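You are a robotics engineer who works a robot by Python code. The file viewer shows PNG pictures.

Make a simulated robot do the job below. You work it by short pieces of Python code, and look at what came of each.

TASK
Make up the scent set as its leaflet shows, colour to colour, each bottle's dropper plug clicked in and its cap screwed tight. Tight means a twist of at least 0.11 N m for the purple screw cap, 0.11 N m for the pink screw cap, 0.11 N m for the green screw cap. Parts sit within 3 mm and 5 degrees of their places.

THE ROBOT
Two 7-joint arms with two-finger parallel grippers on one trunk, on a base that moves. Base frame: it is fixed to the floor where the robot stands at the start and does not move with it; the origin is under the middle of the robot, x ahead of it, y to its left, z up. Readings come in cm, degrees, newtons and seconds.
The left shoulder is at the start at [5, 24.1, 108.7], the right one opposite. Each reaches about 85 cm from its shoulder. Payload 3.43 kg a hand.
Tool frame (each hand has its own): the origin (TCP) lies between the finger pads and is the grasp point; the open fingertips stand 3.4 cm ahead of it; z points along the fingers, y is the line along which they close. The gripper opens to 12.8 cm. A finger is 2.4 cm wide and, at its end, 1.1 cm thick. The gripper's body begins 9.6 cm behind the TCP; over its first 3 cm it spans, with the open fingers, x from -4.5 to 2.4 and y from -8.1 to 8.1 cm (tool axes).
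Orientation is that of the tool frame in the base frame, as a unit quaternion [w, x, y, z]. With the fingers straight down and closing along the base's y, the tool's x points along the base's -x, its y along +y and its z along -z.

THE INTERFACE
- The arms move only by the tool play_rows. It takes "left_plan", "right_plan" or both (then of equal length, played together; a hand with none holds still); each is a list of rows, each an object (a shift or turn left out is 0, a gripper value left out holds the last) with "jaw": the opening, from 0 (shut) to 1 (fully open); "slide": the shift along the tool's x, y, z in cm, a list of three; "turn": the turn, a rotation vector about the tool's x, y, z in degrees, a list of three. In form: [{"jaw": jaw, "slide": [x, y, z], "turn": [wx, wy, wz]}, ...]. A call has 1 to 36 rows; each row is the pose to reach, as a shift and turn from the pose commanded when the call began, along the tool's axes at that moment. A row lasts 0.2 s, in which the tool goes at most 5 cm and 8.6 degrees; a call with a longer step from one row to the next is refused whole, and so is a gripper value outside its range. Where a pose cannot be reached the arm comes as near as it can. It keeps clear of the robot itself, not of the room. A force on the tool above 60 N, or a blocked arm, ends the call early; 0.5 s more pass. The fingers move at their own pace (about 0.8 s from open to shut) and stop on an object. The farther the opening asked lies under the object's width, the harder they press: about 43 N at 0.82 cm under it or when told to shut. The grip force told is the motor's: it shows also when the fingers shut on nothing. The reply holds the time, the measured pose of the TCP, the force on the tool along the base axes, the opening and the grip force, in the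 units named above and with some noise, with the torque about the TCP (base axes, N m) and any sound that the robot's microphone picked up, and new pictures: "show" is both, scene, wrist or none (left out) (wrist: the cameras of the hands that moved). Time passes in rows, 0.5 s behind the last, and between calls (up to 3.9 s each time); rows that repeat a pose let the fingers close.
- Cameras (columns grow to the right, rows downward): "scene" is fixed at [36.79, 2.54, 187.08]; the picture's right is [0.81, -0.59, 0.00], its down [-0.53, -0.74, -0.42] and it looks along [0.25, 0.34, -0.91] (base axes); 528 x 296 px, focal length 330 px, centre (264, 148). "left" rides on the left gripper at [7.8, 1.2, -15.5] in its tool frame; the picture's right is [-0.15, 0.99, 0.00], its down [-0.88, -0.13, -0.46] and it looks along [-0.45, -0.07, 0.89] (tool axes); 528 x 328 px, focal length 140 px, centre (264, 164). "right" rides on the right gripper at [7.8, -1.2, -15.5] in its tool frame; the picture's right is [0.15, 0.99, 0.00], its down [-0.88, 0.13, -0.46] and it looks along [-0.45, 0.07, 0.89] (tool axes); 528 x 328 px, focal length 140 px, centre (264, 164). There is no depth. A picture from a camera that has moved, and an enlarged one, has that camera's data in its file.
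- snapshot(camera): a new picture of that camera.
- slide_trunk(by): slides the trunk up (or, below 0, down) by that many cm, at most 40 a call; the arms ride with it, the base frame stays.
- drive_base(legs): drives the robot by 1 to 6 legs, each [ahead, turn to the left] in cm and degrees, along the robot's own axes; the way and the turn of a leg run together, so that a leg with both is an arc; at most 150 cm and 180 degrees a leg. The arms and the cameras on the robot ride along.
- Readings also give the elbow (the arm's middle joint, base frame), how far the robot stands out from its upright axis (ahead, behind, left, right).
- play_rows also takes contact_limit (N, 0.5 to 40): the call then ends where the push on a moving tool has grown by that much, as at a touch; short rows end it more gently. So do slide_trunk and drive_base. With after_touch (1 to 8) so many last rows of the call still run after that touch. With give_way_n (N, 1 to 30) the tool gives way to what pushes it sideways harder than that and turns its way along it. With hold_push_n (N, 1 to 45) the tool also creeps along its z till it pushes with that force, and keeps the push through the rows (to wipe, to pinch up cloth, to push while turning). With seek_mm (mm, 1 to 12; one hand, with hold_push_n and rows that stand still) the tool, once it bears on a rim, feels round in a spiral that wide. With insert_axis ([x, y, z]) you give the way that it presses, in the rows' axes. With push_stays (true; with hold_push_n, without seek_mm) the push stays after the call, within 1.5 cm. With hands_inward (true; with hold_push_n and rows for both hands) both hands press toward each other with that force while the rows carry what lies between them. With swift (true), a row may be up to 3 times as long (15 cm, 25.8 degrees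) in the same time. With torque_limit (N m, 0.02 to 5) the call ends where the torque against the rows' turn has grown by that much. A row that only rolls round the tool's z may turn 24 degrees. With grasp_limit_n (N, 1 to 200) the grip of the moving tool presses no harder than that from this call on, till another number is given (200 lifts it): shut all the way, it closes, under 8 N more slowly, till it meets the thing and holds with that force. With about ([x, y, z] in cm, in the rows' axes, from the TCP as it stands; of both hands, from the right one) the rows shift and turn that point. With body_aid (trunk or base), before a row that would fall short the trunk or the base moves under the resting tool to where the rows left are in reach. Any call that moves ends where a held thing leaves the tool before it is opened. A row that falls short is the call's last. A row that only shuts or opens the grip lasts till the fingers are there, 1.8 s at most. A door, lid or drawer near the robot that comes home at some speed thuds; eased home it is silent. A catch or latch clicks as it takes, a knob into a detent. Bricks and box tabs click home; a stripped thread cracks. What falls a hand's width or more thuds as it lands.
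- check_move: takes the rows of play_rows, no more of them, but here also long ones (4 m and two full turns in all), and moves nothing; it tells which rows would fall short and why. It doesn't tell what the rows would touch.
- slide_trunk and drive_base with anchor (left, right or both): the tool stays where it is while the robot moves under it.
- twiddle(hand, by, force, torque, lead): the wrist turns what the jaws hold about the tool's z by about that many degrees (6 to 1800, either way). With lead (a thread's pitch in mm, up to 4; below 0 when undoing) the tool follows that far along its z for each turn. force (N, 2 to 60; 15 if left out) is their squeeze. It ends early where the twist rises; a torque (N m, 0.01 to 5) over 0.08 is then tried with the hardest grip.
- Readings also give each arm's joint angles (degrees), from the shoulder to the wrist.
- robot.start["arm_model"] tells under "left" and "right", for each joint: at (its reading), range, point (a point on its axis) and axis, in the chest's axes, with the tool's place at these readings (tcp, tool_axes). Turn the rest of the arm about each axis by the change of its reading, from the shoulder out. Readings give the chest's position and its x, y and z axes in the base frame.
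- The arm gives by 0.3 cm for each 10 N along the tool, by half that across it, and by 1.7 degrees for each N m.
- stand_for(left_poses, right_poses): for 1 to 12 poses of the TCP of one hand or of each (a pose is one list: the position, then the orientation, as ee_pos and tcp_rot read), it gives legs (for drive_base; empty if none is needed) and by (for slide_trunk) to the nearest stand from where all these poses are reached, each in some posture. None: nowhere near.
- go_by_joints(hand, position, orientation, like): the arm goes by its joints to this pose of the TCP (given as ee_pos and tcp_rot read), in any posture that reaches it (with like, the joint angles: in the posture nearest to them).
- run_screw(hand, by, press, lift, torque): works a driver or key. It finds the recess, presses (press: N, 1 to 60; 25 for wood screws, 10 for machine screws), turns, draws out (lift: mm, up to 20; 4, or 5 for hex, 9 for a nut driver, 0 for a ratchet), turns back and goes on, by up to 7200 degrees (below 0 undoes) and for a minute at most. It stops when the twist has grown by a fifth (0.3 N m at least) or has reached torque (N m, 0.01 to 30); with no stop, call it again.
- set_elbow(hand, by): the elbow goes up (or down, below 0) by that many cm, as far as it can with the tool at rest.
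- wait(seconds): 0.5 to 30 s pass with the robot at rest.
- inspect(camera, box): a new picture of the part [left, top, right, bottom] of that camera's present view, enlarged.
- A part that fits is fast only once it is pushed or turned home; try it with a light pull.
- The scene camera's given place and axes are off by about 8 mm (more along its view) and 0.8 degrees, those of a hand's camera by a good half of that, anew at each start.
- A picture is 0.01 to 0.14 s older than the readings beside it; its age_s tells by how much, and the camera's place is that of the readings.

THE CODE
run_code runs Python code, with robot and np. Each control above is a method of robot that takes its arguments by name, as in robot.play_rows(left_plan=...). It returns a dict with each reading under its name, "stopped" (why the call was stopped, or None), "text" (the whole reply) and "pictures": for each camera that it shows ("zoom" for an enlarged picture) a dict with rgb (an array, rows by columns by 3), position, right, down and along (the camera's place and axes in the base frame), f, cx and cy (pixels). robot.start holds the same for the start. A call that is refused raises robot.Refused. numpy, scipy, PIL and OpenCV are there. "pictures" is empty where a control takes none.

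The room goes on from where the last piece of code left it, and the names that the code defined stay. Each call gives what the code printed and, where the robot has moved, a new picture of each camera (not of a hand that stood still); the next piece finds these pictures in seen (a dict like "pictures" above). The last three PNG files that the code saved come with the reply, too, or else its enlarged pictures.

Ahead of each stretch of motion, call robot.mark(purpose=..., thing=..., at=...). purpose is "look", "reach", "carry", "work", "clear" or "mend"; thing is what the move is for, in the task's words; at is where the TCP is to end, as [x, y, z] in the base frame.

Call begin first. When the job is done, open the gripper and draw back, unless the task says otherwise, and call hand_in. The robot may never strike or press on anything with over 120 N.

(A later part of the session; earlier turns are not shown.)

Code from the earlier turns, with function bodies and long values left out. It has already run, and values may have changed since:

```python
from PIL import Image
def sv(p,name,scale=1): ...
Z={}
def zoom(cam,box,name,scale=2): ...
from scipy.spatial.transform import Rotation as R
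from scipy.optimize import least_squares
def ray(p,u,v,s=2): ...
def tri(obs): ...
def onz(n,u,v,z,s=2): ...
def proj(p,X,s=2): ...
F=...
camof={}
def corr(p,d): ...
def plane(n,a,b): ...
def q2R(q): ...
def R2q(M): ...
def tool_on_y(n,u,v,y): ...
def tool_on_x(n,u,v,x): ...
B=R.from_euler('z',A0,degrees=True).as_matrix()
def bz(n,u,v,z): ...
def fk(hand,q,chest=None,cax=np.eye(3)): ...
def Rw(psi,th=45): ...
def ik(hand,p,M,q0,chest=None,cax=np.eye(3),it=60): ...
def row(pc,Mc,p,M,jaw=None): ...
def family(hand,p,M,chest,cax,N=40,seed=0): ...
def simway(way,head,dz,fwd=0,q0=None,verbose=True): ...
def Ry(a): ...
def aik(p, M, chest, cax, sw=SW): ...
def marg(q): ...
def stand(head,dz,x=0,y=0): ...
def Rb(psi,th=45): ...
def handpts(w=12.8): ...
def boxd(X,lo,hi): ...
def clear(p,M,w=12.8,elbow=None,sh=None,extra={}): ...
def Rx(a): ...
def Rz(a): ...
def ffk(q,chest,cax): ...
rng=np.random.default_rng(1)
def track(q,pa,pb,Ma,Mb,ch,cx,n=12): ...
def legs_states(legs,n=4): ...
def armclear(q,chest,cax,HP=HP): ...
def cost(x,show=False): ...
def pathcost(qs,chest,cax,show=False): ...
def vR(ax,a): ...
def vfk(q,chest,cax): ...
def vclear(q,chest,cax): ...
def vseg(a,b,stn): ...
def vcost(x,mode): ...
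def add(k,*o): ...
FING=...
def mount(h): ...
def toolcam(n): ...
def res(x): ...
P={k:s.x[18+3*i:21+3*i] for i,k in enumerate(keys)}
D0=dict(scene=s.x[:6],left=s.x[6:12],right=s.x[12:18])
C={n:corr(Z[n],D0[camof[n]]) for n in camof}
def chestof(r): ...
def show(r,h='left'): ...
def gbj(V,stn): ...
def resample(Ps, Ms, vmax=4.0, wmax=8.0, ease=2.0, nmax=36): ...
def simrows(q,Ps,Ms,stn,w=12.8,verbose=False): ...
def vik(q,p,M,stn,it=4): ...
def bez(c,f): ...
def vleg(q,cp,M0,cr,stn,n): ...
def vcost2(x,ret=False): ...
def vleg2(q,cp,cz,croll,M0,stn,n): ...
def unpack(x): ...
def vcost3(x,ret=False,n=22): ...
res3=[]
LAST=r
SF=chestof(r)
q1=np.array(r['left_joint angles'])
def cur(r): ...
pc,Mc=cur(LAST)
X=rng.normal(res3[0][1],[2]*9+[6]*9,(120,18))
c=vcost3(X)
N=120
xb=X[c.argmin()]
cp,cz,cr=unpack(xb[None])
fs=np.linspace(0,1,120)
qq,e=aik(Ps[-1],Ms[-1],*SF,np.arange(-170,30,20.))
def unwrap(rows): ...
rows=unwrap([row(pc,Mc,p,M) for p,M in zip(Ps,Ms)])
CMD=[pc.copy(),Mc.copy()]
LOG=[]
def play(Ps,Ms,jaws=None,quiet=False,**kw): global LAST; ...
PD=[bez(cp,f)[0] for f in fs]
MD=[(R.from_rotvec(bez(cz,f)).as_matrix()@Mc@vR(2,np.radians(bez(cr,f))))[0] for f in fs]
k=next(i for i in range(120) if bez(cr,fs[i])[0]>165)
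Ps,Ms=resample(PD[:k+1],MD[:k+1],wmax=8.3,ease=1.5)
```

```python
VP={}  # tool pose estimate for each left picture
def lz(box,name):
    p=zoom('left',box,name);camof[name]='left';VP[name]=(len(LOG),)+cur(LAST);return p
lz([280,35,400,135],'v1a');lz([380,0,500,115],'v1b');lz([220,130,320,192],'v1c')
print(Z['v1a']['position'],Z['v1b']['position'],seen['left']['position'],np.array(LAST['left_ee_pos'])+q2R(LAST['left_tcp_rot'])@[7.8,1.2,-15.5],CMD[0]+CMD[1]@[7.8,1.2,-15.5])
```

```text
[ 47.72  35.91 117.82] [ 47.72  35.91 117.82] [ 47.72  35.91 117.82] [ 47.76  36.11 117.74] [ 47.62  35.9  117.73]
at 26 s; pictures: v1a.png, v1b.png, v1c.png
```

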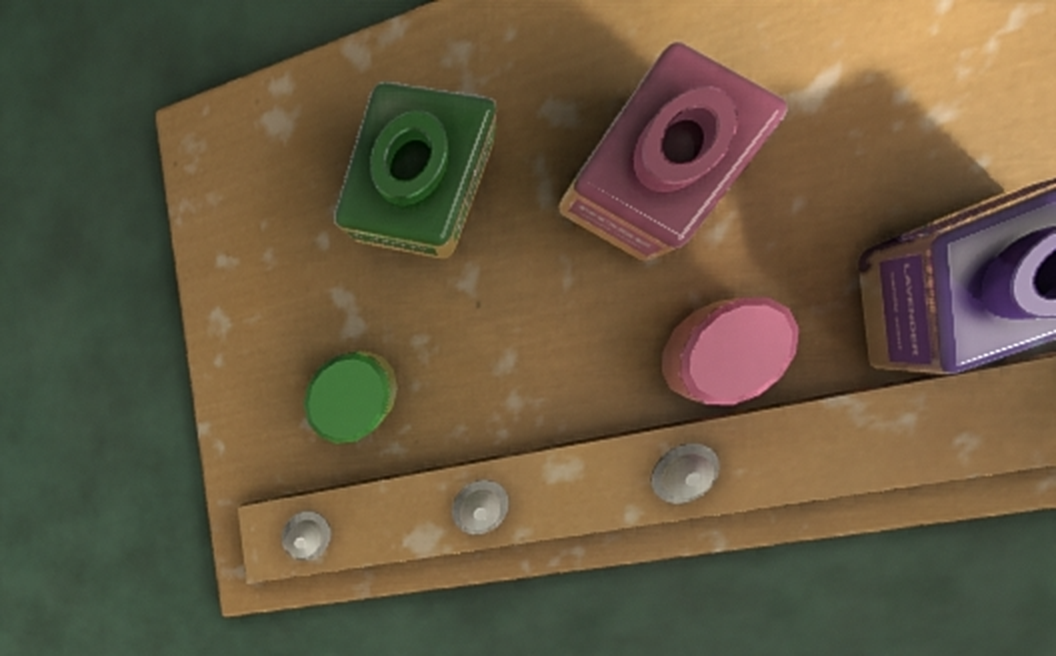

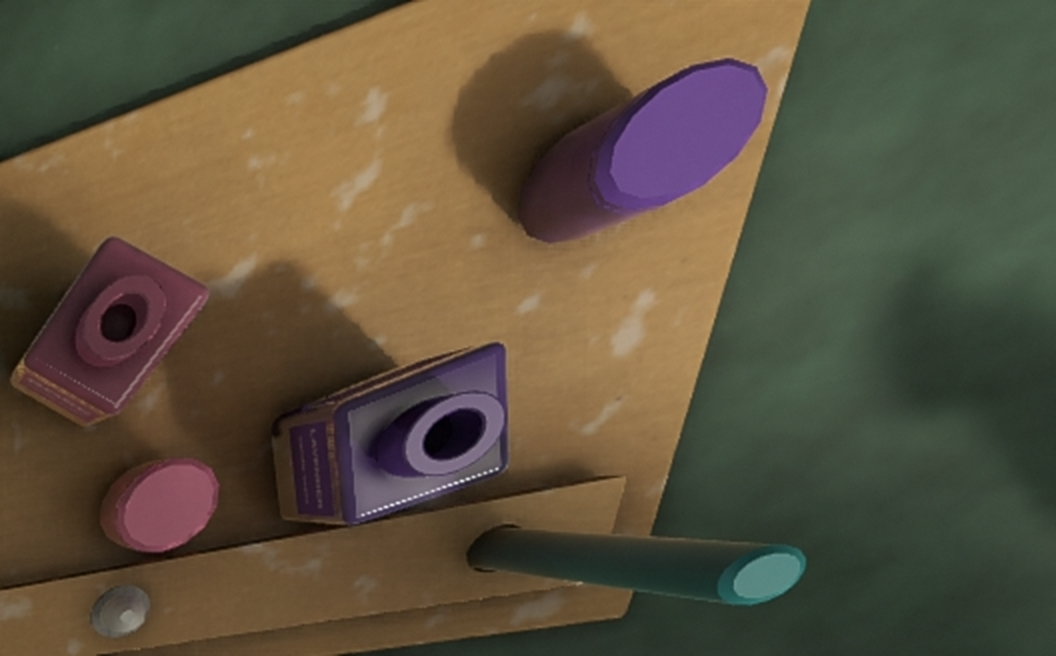

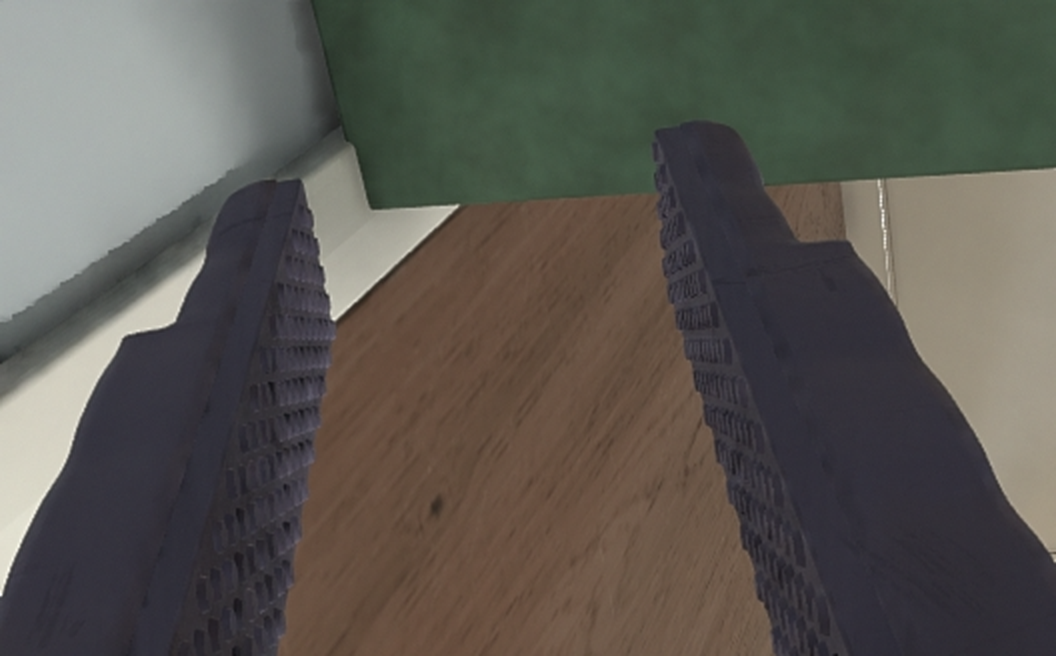

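```python
PD2=[p+B@np.array([1.2,1.0,0])*(i/(119-k))**2 for i,p in enumerate(PD[k:])]
Ps,Ms=resample(PD2,MD[k:],wmax=8.3,ease=1.5);simrows(np.array(LAST['left_joint angles']),Ps,Ms,SF,w=4.6)
print(robot.check_move(left_plan=unwrap([row(*CMD,p,M) for p,M in zip(Ps,Ms)]))['text'])
r=play(Ps,Ms)
```

```text
sim: rows 21 worst (4.0, 'body') joint margin 9 err 0.0 end q [ 133.   20.  130.  131.  -42.  -57. -147.] elbow [ 42.  13. 140.]
every row is in reach
stopped: None | clock 30.9
 pos [55.5  28.06 96.7 ] psi 9.3 tilt 46.4 F [ 0.9  -0.48  0.4 ] T [-0.02  0.01  0.03] w 4.64 g 0.2
 q [131.6, 19.4, 129.4, 130.5, -42.2, -57.8, -145.8] elbow [ 43.  12. 140.] chest z 121.57
 extra {"left joints allow a turn about the tool's z of": [220.0, -360.0]}
 meas-cmd [-0.08 -0.02 -0.01] [-0.19 -0.06 -0.11]
at 31 s; pictures: scene, left
```

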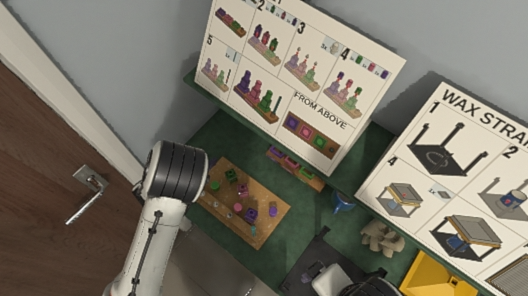

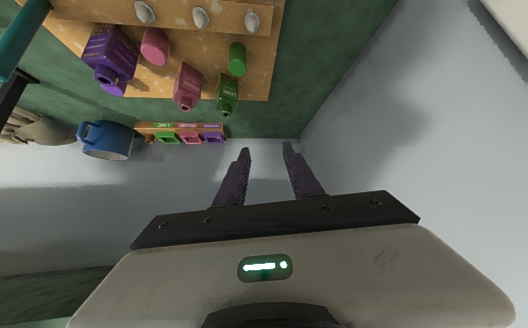

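```python
qq,e=aik(*CMD,*SF,np.arange(-170,10,15.))
for a,b in zip(qq[:,0],e):print('  ',a.round(),(B.T@b).round(),armclear(a,*SF)[0].round())
try:
    r=robot.set_elbow(hand='left',by=-50);LAST=r;show(r);LOG.append((r,CMD[0].copy(),CMD[1].copy()));print(r['text'][-300:])
except robot.Refused as e:print('refused',e)
```

```text
[ 128.   17.  128.  131.  -42.  -61. -142.] [ 44.  11. 139.] [ 8. 25. 14. 15.  7. 30. 31. 16. 15.  7. 12. 15. 16.]
   [ 117.    9.  124.  131.  -41.  -70. -131.] [ 46.   6. 134.] [ 8. 25. 14. 15.  7. 30. 31. 16. 15.  7. 11. 10. 14.]
   [ 106.    2.  118.  131.  -38.  -79. -120.] [ 48.   2. 129.] [ 8. 25. 13. 15.  7. 30. 31. 16. 15.  7. 10.  7. 12.]
   [  93.   -4.  111.  131.  -34.  -87. -108.] [ 48.  -2. 123.] [ 8. 25. 12. 15.  7. 25. 31. 16. 15.  7.  9.  4. 12.]
   [ 81.  -8. 103. 131. -28. -94. -97.] [ 47.  -3. 116.] [ 8. 25. 14. 15.  7. 18. 31. 16. 15.  7.  8.  2. 15.]
   [ 67. -10.  94. 131. -21. -99. -84.] [ 45.  -4. 109.] [ 8. 25. 14. 15.  7. 12. 28. 16. 15.  7.  6.  4. 18.]
   [  54.  -10.   85.  131.  -12. -103.  -70.] [ 41.  -3. 103.] [ 8. 25. 14. 15.  7.  7. 28. 12. 15.  7.  4. 10. 22.]
   [  40.   -8.   76.  131.   -3. -105.  -56.] [37. -1. 98.] [ 8. 25. 14. 15.  7.  6. 30. 11. 15.  7.  3. 15. 26.]
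   [  27.   -4.   68.  131.    7. -105.  -42.] [32.  3. 94.] [ 8. 25. 14. 14.  7. 11. 31. 13. 15.  7.  3. 20. 30.]
   [  15.    2.   61.  131.   16. -102.  -28.] [28.  7. 92.] [ 8. 25. 14. 15.  7. 17. 31. 16. 15.  7.  5. 25. 34.]
   [  4.   9.  56. 131.  24. -97. -15.] [23. 12. 91.] [ 8. 25. 14. 15.  7. 24. 31. 16. 15.  7.  8. 29. 37.]
   [ -7.  17.  51. 131.  31. -91.  -3.] [18. 17. 92.] [ 8. 25. 14. 15.  7. 30. 31. 16. 15.  7. 11. 30. 38.]
refused -50 is not a number from -40 to 40
at 31 s; pictures: none, as the robot has not moved
```

```python
r=robot.set_elbow(hand='left',by=-40);LAST=r;show(r);LOG.append((r,CMD[0].copy(),CMD[1].copy()))
if r['stopped'] is None and r['left_elbow'][2]<103:
    r=robot.set_elbow(hand='left',by=-(r['left_elbow'][2]-90.5));LAST=r;show(r);LOG.append((r,CMD[0].copy(),CMD[1].copy()))
print(B.T@(cur(r)[0]-CMD[0]))
```

```text
stopped: None | clock 33.7
 pos [55.49 28.01 96.71] psi 9.5 tilt 46.3 F [-0.6   0.08 -0.8 ] T [-0.01 -0.02  0.03] w 4.64 g 0.1
 q [43.3, -8.8, 78.5, 130.6, -5.0, -104.8, -59.6] elbow [38. -2. 99.] chest z 121.52
stopped: None | clock 35.2
 pos [55.64 28.06 96.66] psi 9.5 tilt 46.3 F [ 0.13 -0.25  0.1 ] T [ 0.03 -0.03  0.  ] w 4.64 g 0.0
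 q [12.7, 3.1, 60.1, 130.6, 17.7, -101.0, -25.1] elbow [26.  8. 92.] chest z 121.52
[ 0.01 -0.04 -0.02]
at 35 s; pictures: scene
```

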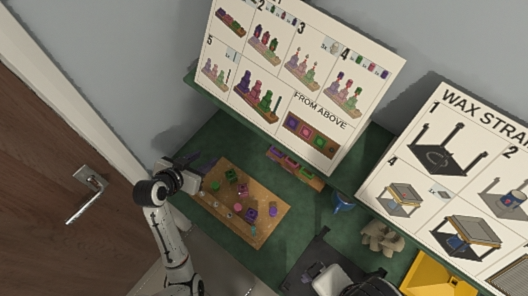

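```python
lz([125,0,290,122],'v2a');lz([130,100,240,160],'v2b');lz([60,0,215,115],'v2c')
```

```text
at 35 s; pictures: v2a.png, v2b.png, v2c.png
```

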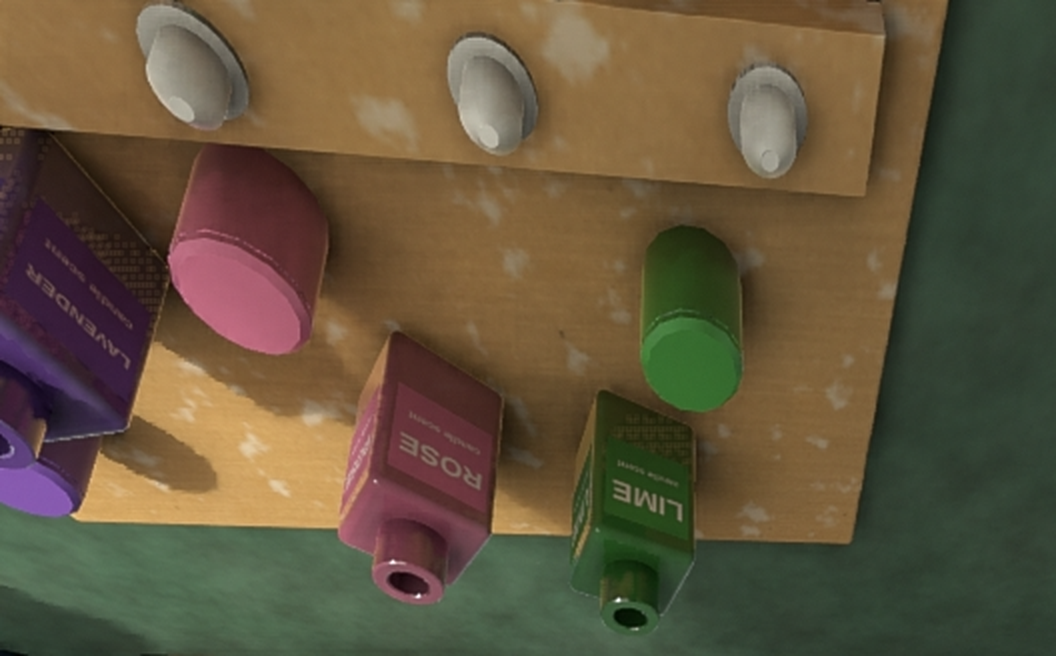

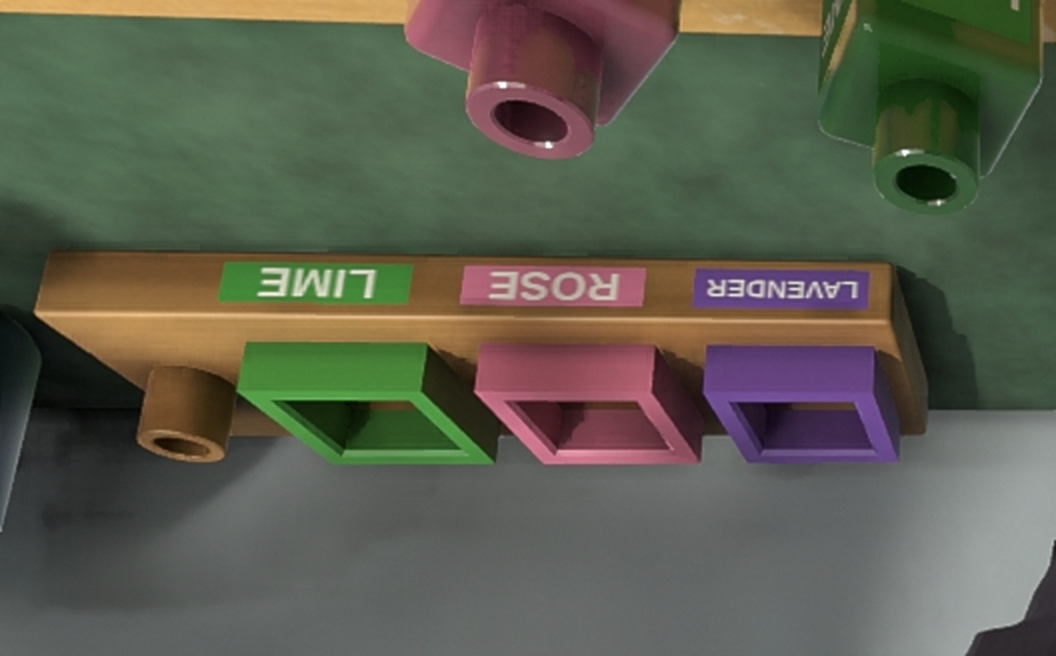

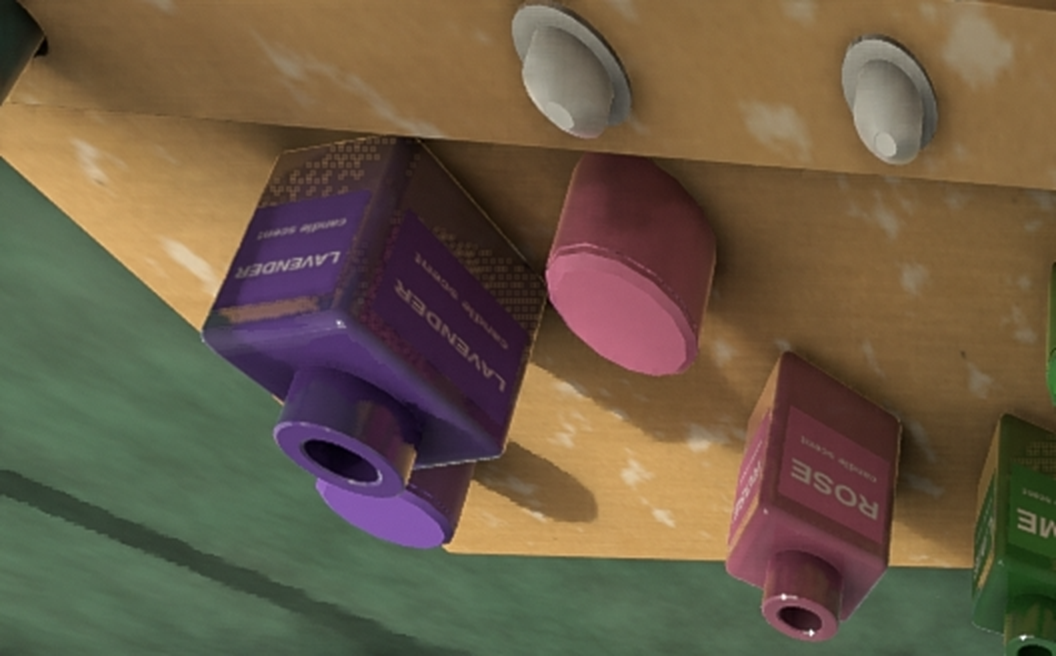

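```python
zoom('right',[305,102,405,165],'r2a');zoom('right',[275,155,375,215],'r2b');zoom('scene',[185,150,300,255],'s3');camof.update(r2a='right',r2b='right',s3='scene')
```

```text
at 35 s; pictures: r2a.png, r2b.png, s3.png
```

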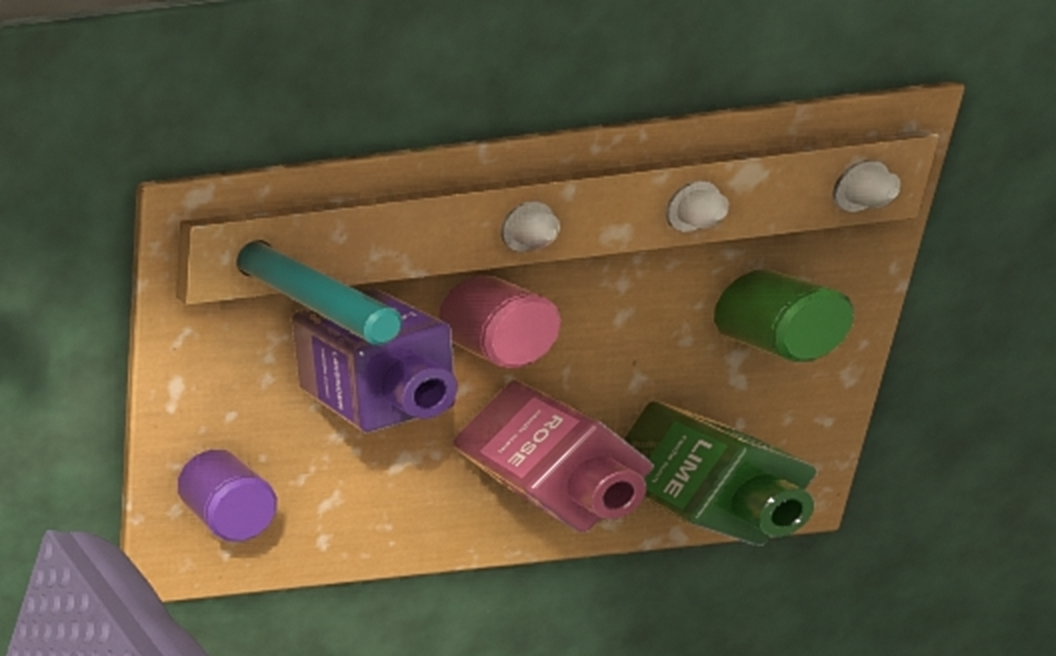

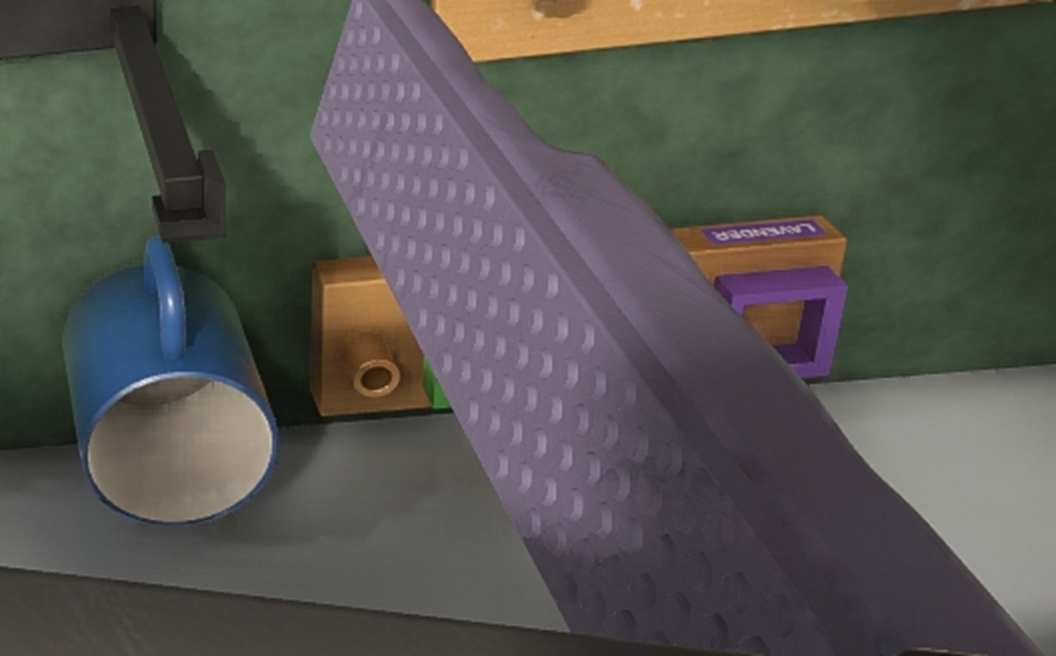

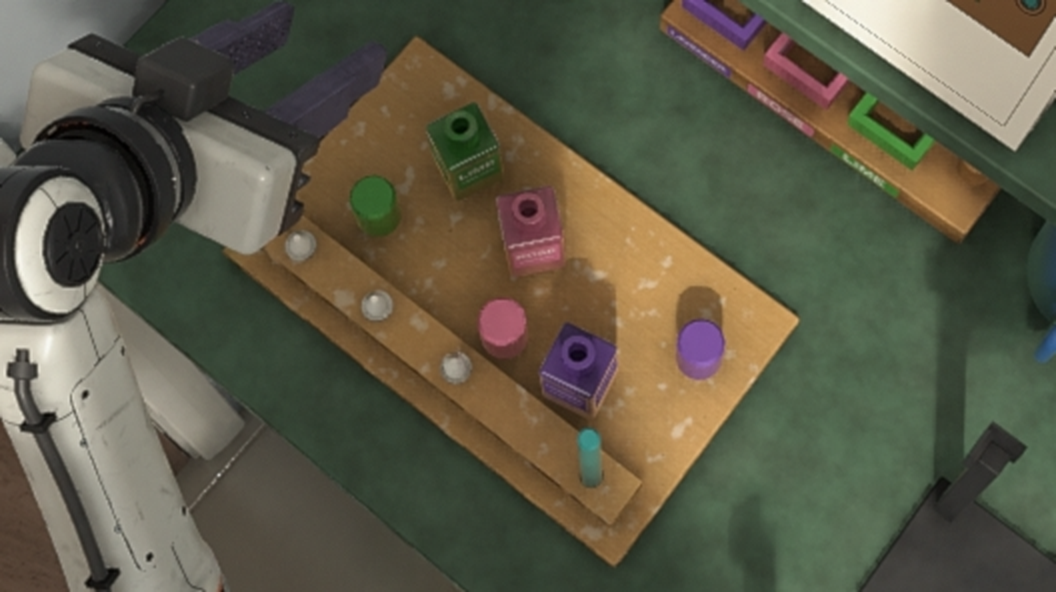

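```python
add('b_fl',('v1a',156,112),('v2a',852,544),('r2a',839,529),('s3',416,37));add('b_nl',('v1a',222,617),('r2a',963,86));add('b_nr',('v1b',626,617),('r2a',143,187),('s3',615,566));add('b_fr',('s3',799,320))
add('gneck',('v1a',409,156),('v2a',629,616),('v2b',926,182),('r2a',787,512),('s3',461,122))
add('pneck',('v1a',690,133),('v1b',125,315),('v2a',408,581),('v2b',530,120),('r2a',619,493),('s3',528,207))
add('vneck',('v1b',453,434),('v2c',341,459),('r2a',430,392),('s3',578,352))
add('gcap',('v1a',348,398),('v2a',691,365),('r2a',815,323),('s3',373,199));add('pcap',('v1a',742,352),('v1b',169,505),('v2a',240,298),('r2a',525,329),('s3',502,321))
add('vcap',('v1b',686,135),('r2a',245,509),('s3',701,343));add('stick',('v1b',767,574),('r2a',382,325),('s3',589,440))
add('p1',('v1a',301,541),('v2a',769,160),('r2a',891,193),('s3',298,239));add('p2',('v1a',480,513),('v2a',488,136),('r2a',717,213),('s3',375,298));add('p3',('v1a',692,480),('v2a',181,108),('r2a',546,233),('s3',455,361))
add('strip_nl',('v1a',246,585),('v2a',884,35),('r2a',938,136));add('strip_fl',('v1a',239,507),('v2a',865,195),('r2a',916,216));add('strip_fr',('v1b',626,476),('r2a',186,303));add('strip_nr',('r2a',190,227))
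add('st_nl',('v2b',890,321),('r2b',846,238));add('st_nr',('v2b',36,314),('r2b',321,282))
add('tube',('v2b',181,445),('r2b',376,378),('r1b',354,497))
# structured socket corners: (socket index 0=purple,1=pink,2=green, sn, st, inner?)
SK=[]
for k_,(i,sn,stt) in dict(vs_nl=(0,-1,1),vs_nr=(0,-1,-1),ps_nl=(1,-1,1),ps_nr=(1,-1,-1),gs_nl=(2,-1,1),gs_nr=(2,-1,-1),vs_fl=(0,1,1)).items():
    for o in F.pop(k_):SK.append((i,sn,stt,0)+o)
def sock(n,i,outer=None,inner=None):
    for inn,L in((0,outer),(1,inner)):
        if L:
            for (sn,stt),uv in zip([(-1,1),(-1,-1),(1,-1),(1,1)],L):
                if uv:SK.append((i,sn,stt,inn,n)+uv)
sock('v2b',0,[(873,392),(704,392),(747,462),(899,461)],[(853,402),(730,401),(761,451),(873,451)])
sock('v2b',1,[(651,391),(475,390),(543,464),(701,463)],[(635,401),(505,400),(555,451),(671,451)])
sock('v2b',2,[(420,390),(237,389),(333,464),(495,464)],[(408,401),(273,400),(340,450),(460,451)])
sock('r2b',0,[(847,282),(731,290),None,(830,375)],[(828,298),(745,304),None,(815,361)])
sock('r1b',0,[None,None,(692,257),None]);sock('r1b',1,[None,None,(550,371),(657,284)]);sock('r1b',2,[None,None,(420,474),(518,396)])
FING+=[('v1c',655,131,[1.2,2.32,3.4]),('v1c',302,180,[1.2,-2.32,3.4]),('r2b',311,133,[-1.2,6.4,3.4]),('r2a',47,532,[1.2,6.4,3.4])]
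def nom(h):
    s=1 if h=='left' else -1;a=np.radians(8.37)*s;b=np.radians(27.08)
    rt=np.array([-np.sin(a),np.cos(a),0]);al=np.array([-np.sin(b)*np.cos(a),-np.sin(b)*np.sin(a),np.cos(b)])
    return np.array([7.8,1.15*s,-15.5]),np.stack([rt,np.cross(al,rt),al],1)
mount=nom
def fused(n):
    p=Z[n]
    if n not in VP:return p
    _,t,M=VP[n];tm,Mm=nom('left');q=dict(p)
    q['position']=(p['position']+2*(t+M@tm))/3
    Mx=R.from_matrix([np.stack([p['right'],p['down'],p['along']],1),M@Mm,M@Mm]).mean().as_matrix();q['right'],q['down'],q['along']=Mx.T;return q
def group(n):return camof[n]+str(np.round(Z[n]['position'],0))
def sockpt(sp,i,sn,stt,inn):
    a=sp[6] if inn else sp[5];return B@(np.array([sp[0],sp[1],sp[3]])+Rz(np.radians(sp[2]))@[sn*a,stt*a+(1-i)*sp[4],0])
def BA(verbose=True):
    global P,C,D0,SP
    keys=[k for k in F if len({group(o[0]) for o in F[k]})>1];ZF={n:fused(n) for n in camof};gs=sorted({group(n) for n in camof if camof[n]!='scene'});gi={n:gs.index(group(n)) for n in camof if camof[n]!='scene'};o1=25+6*len(gs)
    sig=lambda n:max(1.5,Z[n]['f']/500)*(2 if camof[n]=='scene' else 1)
    def cams(x):
        D=dict(scene=x[:6],left=x[6:12],right=x[12:18])
        return D,{n:corr(ZF[n],D[camof[n]]+(x[25+6*gi[n]:31+6*gi[n]] if n in gi else 0)) for n in camof}
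    def res(x,lab=None):
        D,CC=cams(x);out=[]
        for i,k in enumerate(keys):
            for n,u,v in F[k]:
                out.append((proj(CC[n],x[o1+3*i:o1+3*i+3])-[u,v])/sig(n))
                if lab is not None:lab.append((k,n))
        for i,sn,stt,inn,n,u,v in SK:
            out.append((proj(CC[n],sockpt(x[18:25],i,sn,stt,inn))-[u,v])/sig(n))
            if lab is not None:lab.append((i,sn,stt,inn,n))
        for n,u,v,X in FING:
            out.append((proj(corr(toolcam(n),D[camof[n]]),X)-[u,v])/(Z[n]['f']/120))
            if lab is not None:lab.append(('fing',n))
        return np.concatenate(out+[x[:6]/[.6,.6,.9,.6,.6,.6],x[6:12]/[.4,.4,.5,.4,.4,.4],x[12:18]/[.4,.4,.5,.4,.4,.4],x[25:o1]/np.tile([.06,.06,.06,.12,.12,.12],len(gs))])
    x0=np.concatenate([D0['scene'],D0['left'],D0['right'],[79.2,9.4,0,82,6.36,2.4,1.75],np.zeros(6*len(gs))]+[P[k] if k in P else tri(F[k])[0] for k in keys])
    s=least_squares(res,x0,loss='soft_l1',x_scale='jac',max_nfev=25);lab=[];rr=res(s.x,lab)
    D0,C=cams(s.x);P={k:s.x[o1+3*i:o1+3*i+3] for i,k in enumerate(keys)};SP=s.x[18:25]
    sd=np.sqrt(np.diag(np.linalg.inv(s.jac.T@s.jac)))
    print('cost',round(s.cost,1),len(rr),'left',D0['left'],sd[6:12],'\nstand',SP,sd[18:25])
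    print('outliers',[(l,rr[2*i:2*i+2].round(1)) for i,l in enumerate(lab) if np.abs(rr[2*i:2*i+2]).max()>2.2])
    if verbose:
        for k in keys:print(k,B.T@P[k])
        print(s.x[25:o1].reshape(-1,6))
BA()
```

```text
cost 114.6 450 left [-0.35  0.15  0.22  0.21  0.11 -0.05] [0.05 0.06 0.07 0.13 0.12 0.11] 
stand [79.47  9.61 -0.03 81.68  6.39  2.45  1.79] [0.12 0.08 0.2  0.13 0.02 0.01 0.02]
outliers [(('st_nr', 'r2b'), array([1.4, 2.8])), (('legtop', 'r1b'), array([-0.6, -4.5])), (('legtop', 'o'), array([ 0., 29.])), ((0, -1, -1, 0, 'r1b'), array([-0.6, -2.6])), ((2, 1, -1, 1, 'v2b'), array([1.6, 2.4])), ((0, -1, -1, 0, 'r2b'), array([0.9, 2.5]))]
b_fl [65.43 30.74 78.75]
b_fr [65.66  0.91 78.78]
b_nr [47.98  0.75 78.7 ]
b_nl [47.7  30.53 78.76]
gneck [60.79 22.34 86.07]
pneck [59.43 16.09 86.05]
vneck [54.74  8.71 86.01]
gcap [55.12 24.68 82.16]
pcap [54.14 13.94 82.23]
vcap [60.22  4.18 82.29]
stick [50.84  4.65 90.02]
p1 [50.65 26.66 81.55]
p2 [50.73 20.69 81.5 ]
p3 [50.78 14.7  81.46]
st_nl [75.81 19.14 79.97]
st_nr [75.87 -3.93 79.96]
strip_nr [49.48  2.22 79.86]
strip_fr [52.36  2.28 79.9 ]
t_nl [42.04 44.76 77.92]
legtop [ 63.01 -11.9   93.92]
strip_nl [49.12 29.11 79.96]
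strip_fl [52.06 29.15 79.95]
tube [79.5  -2.07 82.24]
[[ 0.01 -0.01 -0.01 -0.04  0.02  0.02]
 [ 0.01  0.01  0.    0.04 -0.03  0.02]
 [ 0.01 -0.01 -0.01  0.06  0.09 -0.02]
 [ 0.02  0.    0.01  0.03  0.02  0.06]
 [ 0.    0.   -0.02 -0.03  0.04 -0.07]
 [-0.   -0.02 -0.01  0.04 -0.08 -0.  ]]
at 35 s; pictures: none, as the robot has not moved
```

```python
import cv2
def bb(k):return B.T@P[k]
for nm,n,cs in [('g','v1a',[(377,81),(498,98),(440,252),(333,225)]),('p','v1a',[(677,39),(791,103),(681,252),(572,190)]),('v','v1b',[(506,339),(508,471),(342,525),(335,402)])]:
    X=np.array([bz(n,*c,84.3) for c in cs]);E_=np.roll(X,-1,0)-X
    print(nm,X.mean(0),np.linalg.norm(E_,axis=1),(np.degrees(np.arctan2(E_[:,1],E_[:,0]))+60)%90-60)
def circ(c,r,n=48):a=np.linspace(0,2*np.pi,n);return np.array(c)+r*np.stack([np.cos(a),np.sin(a),0*a],1)
def sq(c,a,yaw):return np.array(c)+np.array([[a,a,0],[a,-a,0],[-a,-a,0],[-a,a,0],[a,a,0]])@Rz(np.radians(yaw)).T
def bottle(c,yaw,a=1.65,hb=5.65,H=7.3):
    c=np.array(c);s0=sq(c-[0,0,H],a,yaw);s1=sq(c-[0,0,H-hb],a,yaw)
    return [s0,s1]+[np.array([u,v]) for u,v in zip(s0,s1)]+[circ(c,.95),circ(c,.55),circ(c-[0,0,H-hb],.95)]
def socks():return [np.array([B.T@sockpt(SP,i,a,b,inn) for a,b in[(1,1),(1,-1),(-1,-1),(-1,1),(1,1)]]) for i in range(3) for inn in(0,1)]
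def cam(n):return C[n] if n in C else corr(fused(n),D0[camof[n]])
def overlay(n,lines,out=None,flip=False):
    im=np.array(Image.fromarray(Z[n]['rgb'].astype(np.uint8)).resize((Z[n]['rgb'].shape[1]*2,Z[n]['rgb'].shape[0]*2),Image.LANCZOS))
    for L in lines:cv2.polylines(im,[np.round((proj(cam(n),L@B.T)-.5)*16).astype(np.int32)],False,(255,255,0),1,cv2.LINE_AA,4)
    if flip:im=im[::-1,::-1]
    Image.fromarray(im).save((out or n+'_o')+'.png')
L=bottle(bb('gneck'),-24)+bottle(bb('pneck'),-41)+bottle(bb('vneck'),11)+socks()
for k_ in('gcap','pcap','vcap'):L+=[circ(bb(k_)-[0,0,.2],1.35),circ([*bb(k_)[:2],78.75],1.35)]
for k_ in('p1','p2','p3'):L+=[circ([*bb(k_)[:2],80.15],.85),circ([*bb(k_)[:2],81.05],.55)]
overlay('v1a',L);overlay('v2c',L);overlay('r2a',L)
```

```text
g [60.76 22.4  84.3 ] [3.23 3.52 3.19 3.34] [-23.33 -25.03 -26.47 -24.23]
p [59.37 16.08 84.3 ] [3.18 3.35 3.32 3.37] [-39.84 -37.85 -39.38 -40.2 ]
v [54.76  8.75 84.3 ] [3.28 3.38 3.35 3.33] [11.49 10.83 10.65  9.71]
at 35 s; pictures: v1a_o.png, v2c_o.png, r2a_o.png
```

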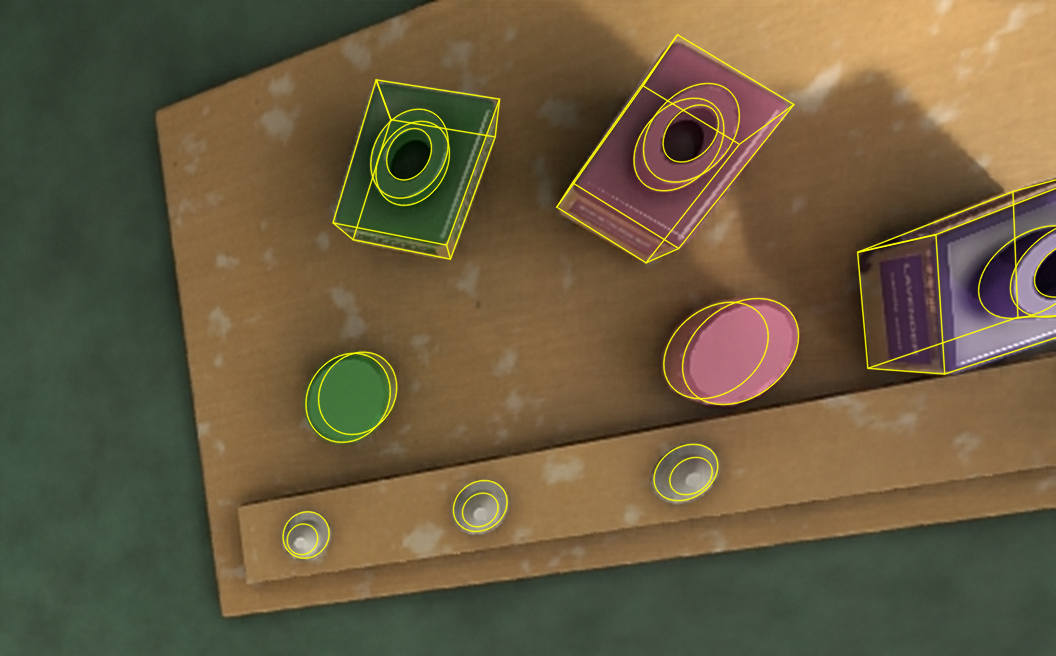

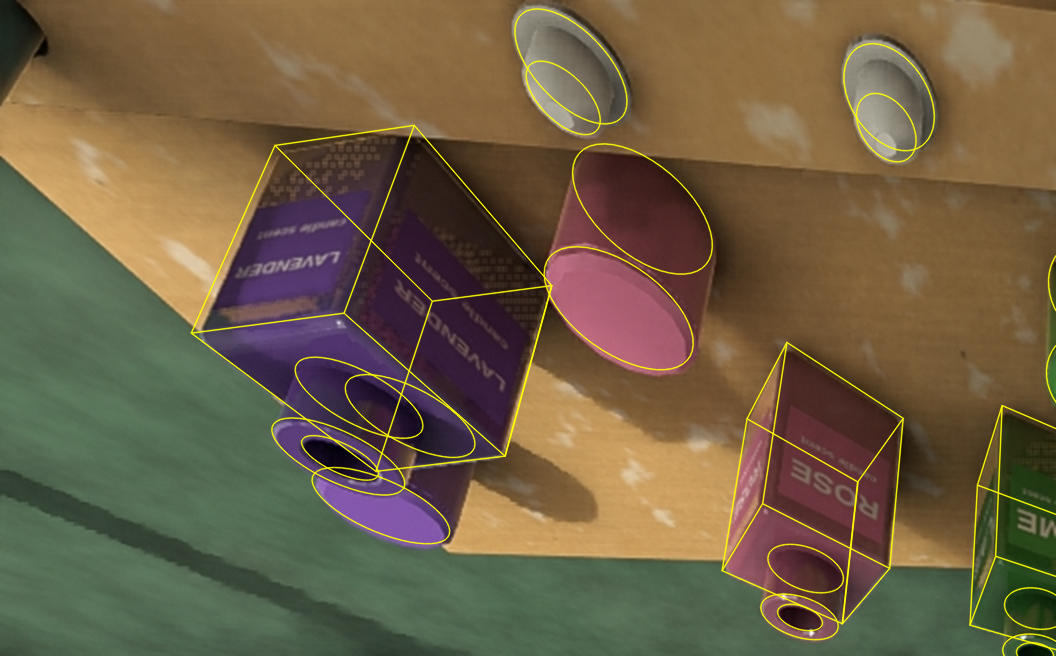

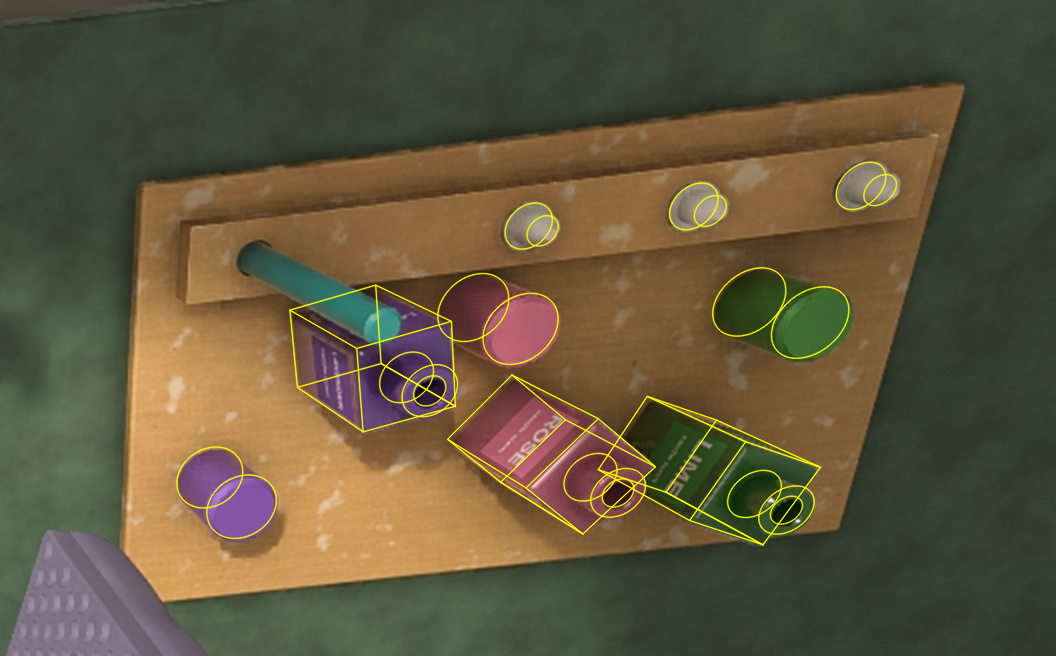

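```python
def dense(w):
    L=[]
    for s in(-1,1):
        for z in np.arange(3.4,-9.7,-.5):
            tk=1.15 if z>-.9 else 2.0
            for x in(-1.2,0,1.2):
                for y in(0,tk/2,tk):L.append([x,s*(w/2+y),z])
    for y in np.linspace(-8.1,8.1,28):
        for x in(-4.5,-1,.7,2.4):
            for z in(-9.6,-11,-12.6,-14,-15.5):L.append([x,y,z])
    for x in np.arange(3,10,1.):
        for y in(-.4,1.2,2.8):
            for z in(-14.8,-16.5,-18.3):L.append([x,y,z])
    for a in np.arange(0,6.28,.4):
        for z in(-17,-20,-23.6,-27):L.append([4.6*np.cos(a),4.6*np.sin(a),z])
    for y in(-2,2):L+=[[-7,y,-12.5],[-7,y,-17]]
    return np.array(L)
PARTS=dict(gb=['bottle',bb('gneck'),-24.5],pb=['bottle',bb('pneck'),-40],vb=['bottle',bb('vneck'),11],gc=['cyl',bb('gcap'),1.4],pc=['cyl',bb('pcap'),1.4],vc=['cyl',bb('vcap'),1.4],stick=['cyl',bb('stick'),.55],p1=['cyl',bb('p1'),.58],p2=['cyl',bb('p2'),.58],p3=['cyl',bb('p3'),.58],cup=['cyl',np.array([78.5,-11.8,87.5]),4.6],tube=['cyl',bb('tube'),.95])
BOX=dict(wallL=([-100,44.7,0],[200,80,300]),wallB=([85.5,-200,0],[120,80,300]),shelf=([65.7,-100,114.2],[90,45,160]),board=([47.7,.7,70],[65.7,30.8,78.75]),strip=([49.1,2.2,70],[52.4,29.2,79.95]),stand=([75.8,-4,70],[83.1,19.2,80]),sock=([77,.75,70],[81.95,18.5,81.7]),leg1=([60,-14.5,70],[63.5,-10,94.5]),leg2=([42,-14.5,70],[46,-10,94.5]),handle=([17,38,97],[36,46,110]))
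def near(Ps,Ms,ws,skip=(),held=None):
    best={}
    if np.isscalar(ws):ws=[ws]*len(Ps)
    for p,M,w in zip(Ps,Ms,ws):
        H=dense(w)
        for tag,HH in(('',H),('held-',held)):
            if HH is None:continue
            X=(HH@M.T+p)@B;ds={k:boxd(X,*v).min() for k,v in BOX.items()}
            for k,(ty,c,a) in PARTS.items():
                if k in skip:continue
                cyl=lambda r,zt:np.hypot(np.maximum(np.hypot(*(X[:,:2]-c[:2]).T)-r,0),np.maximum(X[:,2]-zt,0)).min()
                ds[k]=cyl(a,c[2]) if ty=='cyl' else min(cyl(.95,c[2]),boxd((X-c)@Rz(np.radians(a)),[-1.65,-1.65,-8],[1.65,1.65,-1.65]).min())
            for k,d in ds.items():best[tag+k]=min(best.get(tag+k,99),d)
    print('near:',[(k,round(float(v),2)) for k,v in sorted(best.items(),key=lambda a:a[1])[:7]])
def ss(f,a=0,b=1):x=np.clip((f-a)/(b-a),0,1);return x*x*(3-2*x)
def curve(start,ctrl,Mend,rot=(0,.8),vmax=3.0,wmax=7.5,ease=2.5):
    p0,M0=start;cps=[p0]+[B@np.array(c,float) for c in ctrl];rv=R.from_matrix(Mend@M0.T).as_rotvec();fs=np.linspace(0,1,150)
    return resample([bez(cps,f) for f in fs],[R.from_rotvec(rv*ss(f,*rot)).as_matrix()@M0 for f in fs],vmax,wmax,ease)
def dirn(ps):return np.array([np.cos(np.radians(ps)),np.sin(np.radians(ps)),0])
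up=np.array([0,0,1.])
def sockc(i):return np.array([SP[0],SP[1],0])+Rz(np.radians(SP[2]))@[0,(1-i)*SP[4],0]
def qnow():return np.array(LAST['left_joint angles'])
q=qnow();s0=list(CMD);sv_=dict(PARTS)
for key,ps,i in(('gb',-24.5,2),('pb',-40,1),('vb',-79,0)):
    c=PARTS[key][1];g=np.array([*c[:2],84.7])-1.7*dirn(ps);b0=B.T@s0[0]
    Ps,Ms=curve(s0,([] if key=='gb' else [b0+[-3,0,6],b0+[-10,0,8]])+[g+9*up,g+5*up,g],Rb(ps),rot=(0,.7) if key=='gb' else(.15,.75));q=simrows(q,Ps,Ms,SF,4.6);near(Ps,Ms,4.6)
    held=(np.vstack(bottle(c,PARTS[key][2]))-g)@B.T@Rb(ps);e=sockc(i)+[-1.7,0,88.3]
    Ps,Ms=curve((Ps[-1],Ms[-1]),[g+5*up,g+6*up+[3,0,0],e+[-4,0,2],e+1.5*up,e],Rb(0),rot=(.15,.85));q=simrows(q,Ps,Ms,SF,3.3);near(Ps,Ms,3.3,skip=[key],held=held)
    PARTS[key]=['bottle',sockc(i)+87.27*up,0];s0=[B@(e-2.4*up),Rb(0)];print()
PARTS=sv_
```

```text
sim: rows 9 worst (5.3, 'body') joint margin 14 err 0.0 end q [  5.   7.  57. 105.  40. -92. -58.] elbow [23. 11. 91.]
near: [('gb', 0.62), ('pb', 0.78), ('board', 2.7), ('gc', 3.18), ('pc', 5.32), ('p2', 5.59), ('handle', 5.6)]
sim: rows 13 worst (0.2, 'body') joint margin 11 err 0.0 end q [ 30. -12.  27.  90. -14. -67. -14.] elbow [33. -3. 96.]
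near: [('held-sock', 0.67), ('held-board', 0.85), ('pb', 1.35), ('held-pb', 1.58), ('held-stand', 2.37), ('held-tube', 3.04), ('tube', 3.2)]

sim: rows 13 worst (-1.1, 'body') joint margin 9 err 0.0 end q [   6.    5.   53.  106.   43. -100.  -66.] elbow [24. 10. 91.]
near: [('gb', 0.58), ('pb', 0.59), ('pc', 0.82), ('tube', 1.52), ('sock', 1.7), ('board', 2.7), ('vb', 2.9)]
sim: rows 11 worst (2.0, 'body') joint margin 12 err 0.0 end q [ 31.  -7.  34.  90.  -7. -69. -21.] elbow [34. -0. 96.]
near: [('held-sock', 0.65), ('held-board', 0.81), ('pc', 1.7), ('gb', 1.94), ('held-pc', 2.18), ('held-stand', 2.35), ('held-gb', 3.09)]

sim: rows 17 worst (1.1, 'stick') joint margin 0 err 0.0 end q [   3.   19.   37.   96.   62. -110.  -81.] elbow [24. 17. 93.]
near: [('vb', 0.44), ('pb', 0.65), ('gb', 1.29), ('stick', 1.5), ('strip', 1.5), ('sock', 1.71), ('pc', 2.49)]
sim: rows 15 worst (1.5, 'stick') joint margin 2 err 0.0 end q [ 27.   6.  31.  87.   5. -70. -19.] elbow [34.  7. 95.]
near: [('held-strip', 0.45), ('held-sock', 0.61), ('held-board', 0.83), ('pb', 1.89), ('stick', 1.95), ('held-stand', 2.31), ('held-pb', 2.32)]
at 35 s; pictures: none, as the robot has not moved
```

```python
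def chk(Ps,Ms):print('check:',robot.check_move(left_plan=unwrap([row(*CMD,p,M) for p,M in zip(Ps,Ms)]))['text'])
def mark(pu,th,at):robot.mark(purpose=pu,thing=th,at=[round(float(v),2) for v in B@np.array(at)])
ps=-24.5;c=PARTS['gb'][1];g=np.array([*c[:2],84.7])-1.7*dirn(ps)
Ps,Ms=curve(CMD,[g+9*up,g+5*up,g],Rb(ps),rot=(0,.7),vmax=2.5,ease=3)
e=sockc(2)+[-1.7,0,88.3];P2,M2=curve((Ps[-1],Ms[-1]),[g+5*up,g+6*up+[3,0,0],e+[-4,0,2],e+1.5*up,e],Rb(0),rot=(.15,.85))
chk(Ps+P2+[B@(e-2.4*up)],Ms+M2+[Rb(0)])
mark('reach','green bottle',g)
r=play(Ps,Ms)
lz([190,85,340,190],'v3a');lz([140,120,270,200],'v3b')
overlay('v3a',L,flip=True)
```

```text
check: every row is in reach
stopped: None | clock 37.4
 pos [59.38 22.71 86.42] psi -23.2 tilt 46.2 F [-1.58 -5.16 26.6 ] T [ 0.69 -0.31 -0.02] w 4.59 g 0.1
 q [5.2, 6.8, 56.5, 106.9, 40.3, -91.6, -57.4] elbow [23. 11. 91.] chest z 121.68
 extra {"left joints allow a turn about the tool's z of": [150.0, -330.0]}
 meas-cmd [ 0.1  -0.32  1.64] [ 1.09 -1.77 -0.28]
at 37 s; pictures: scene, left, v3a.png, v3b.png, v3a_o.png
```

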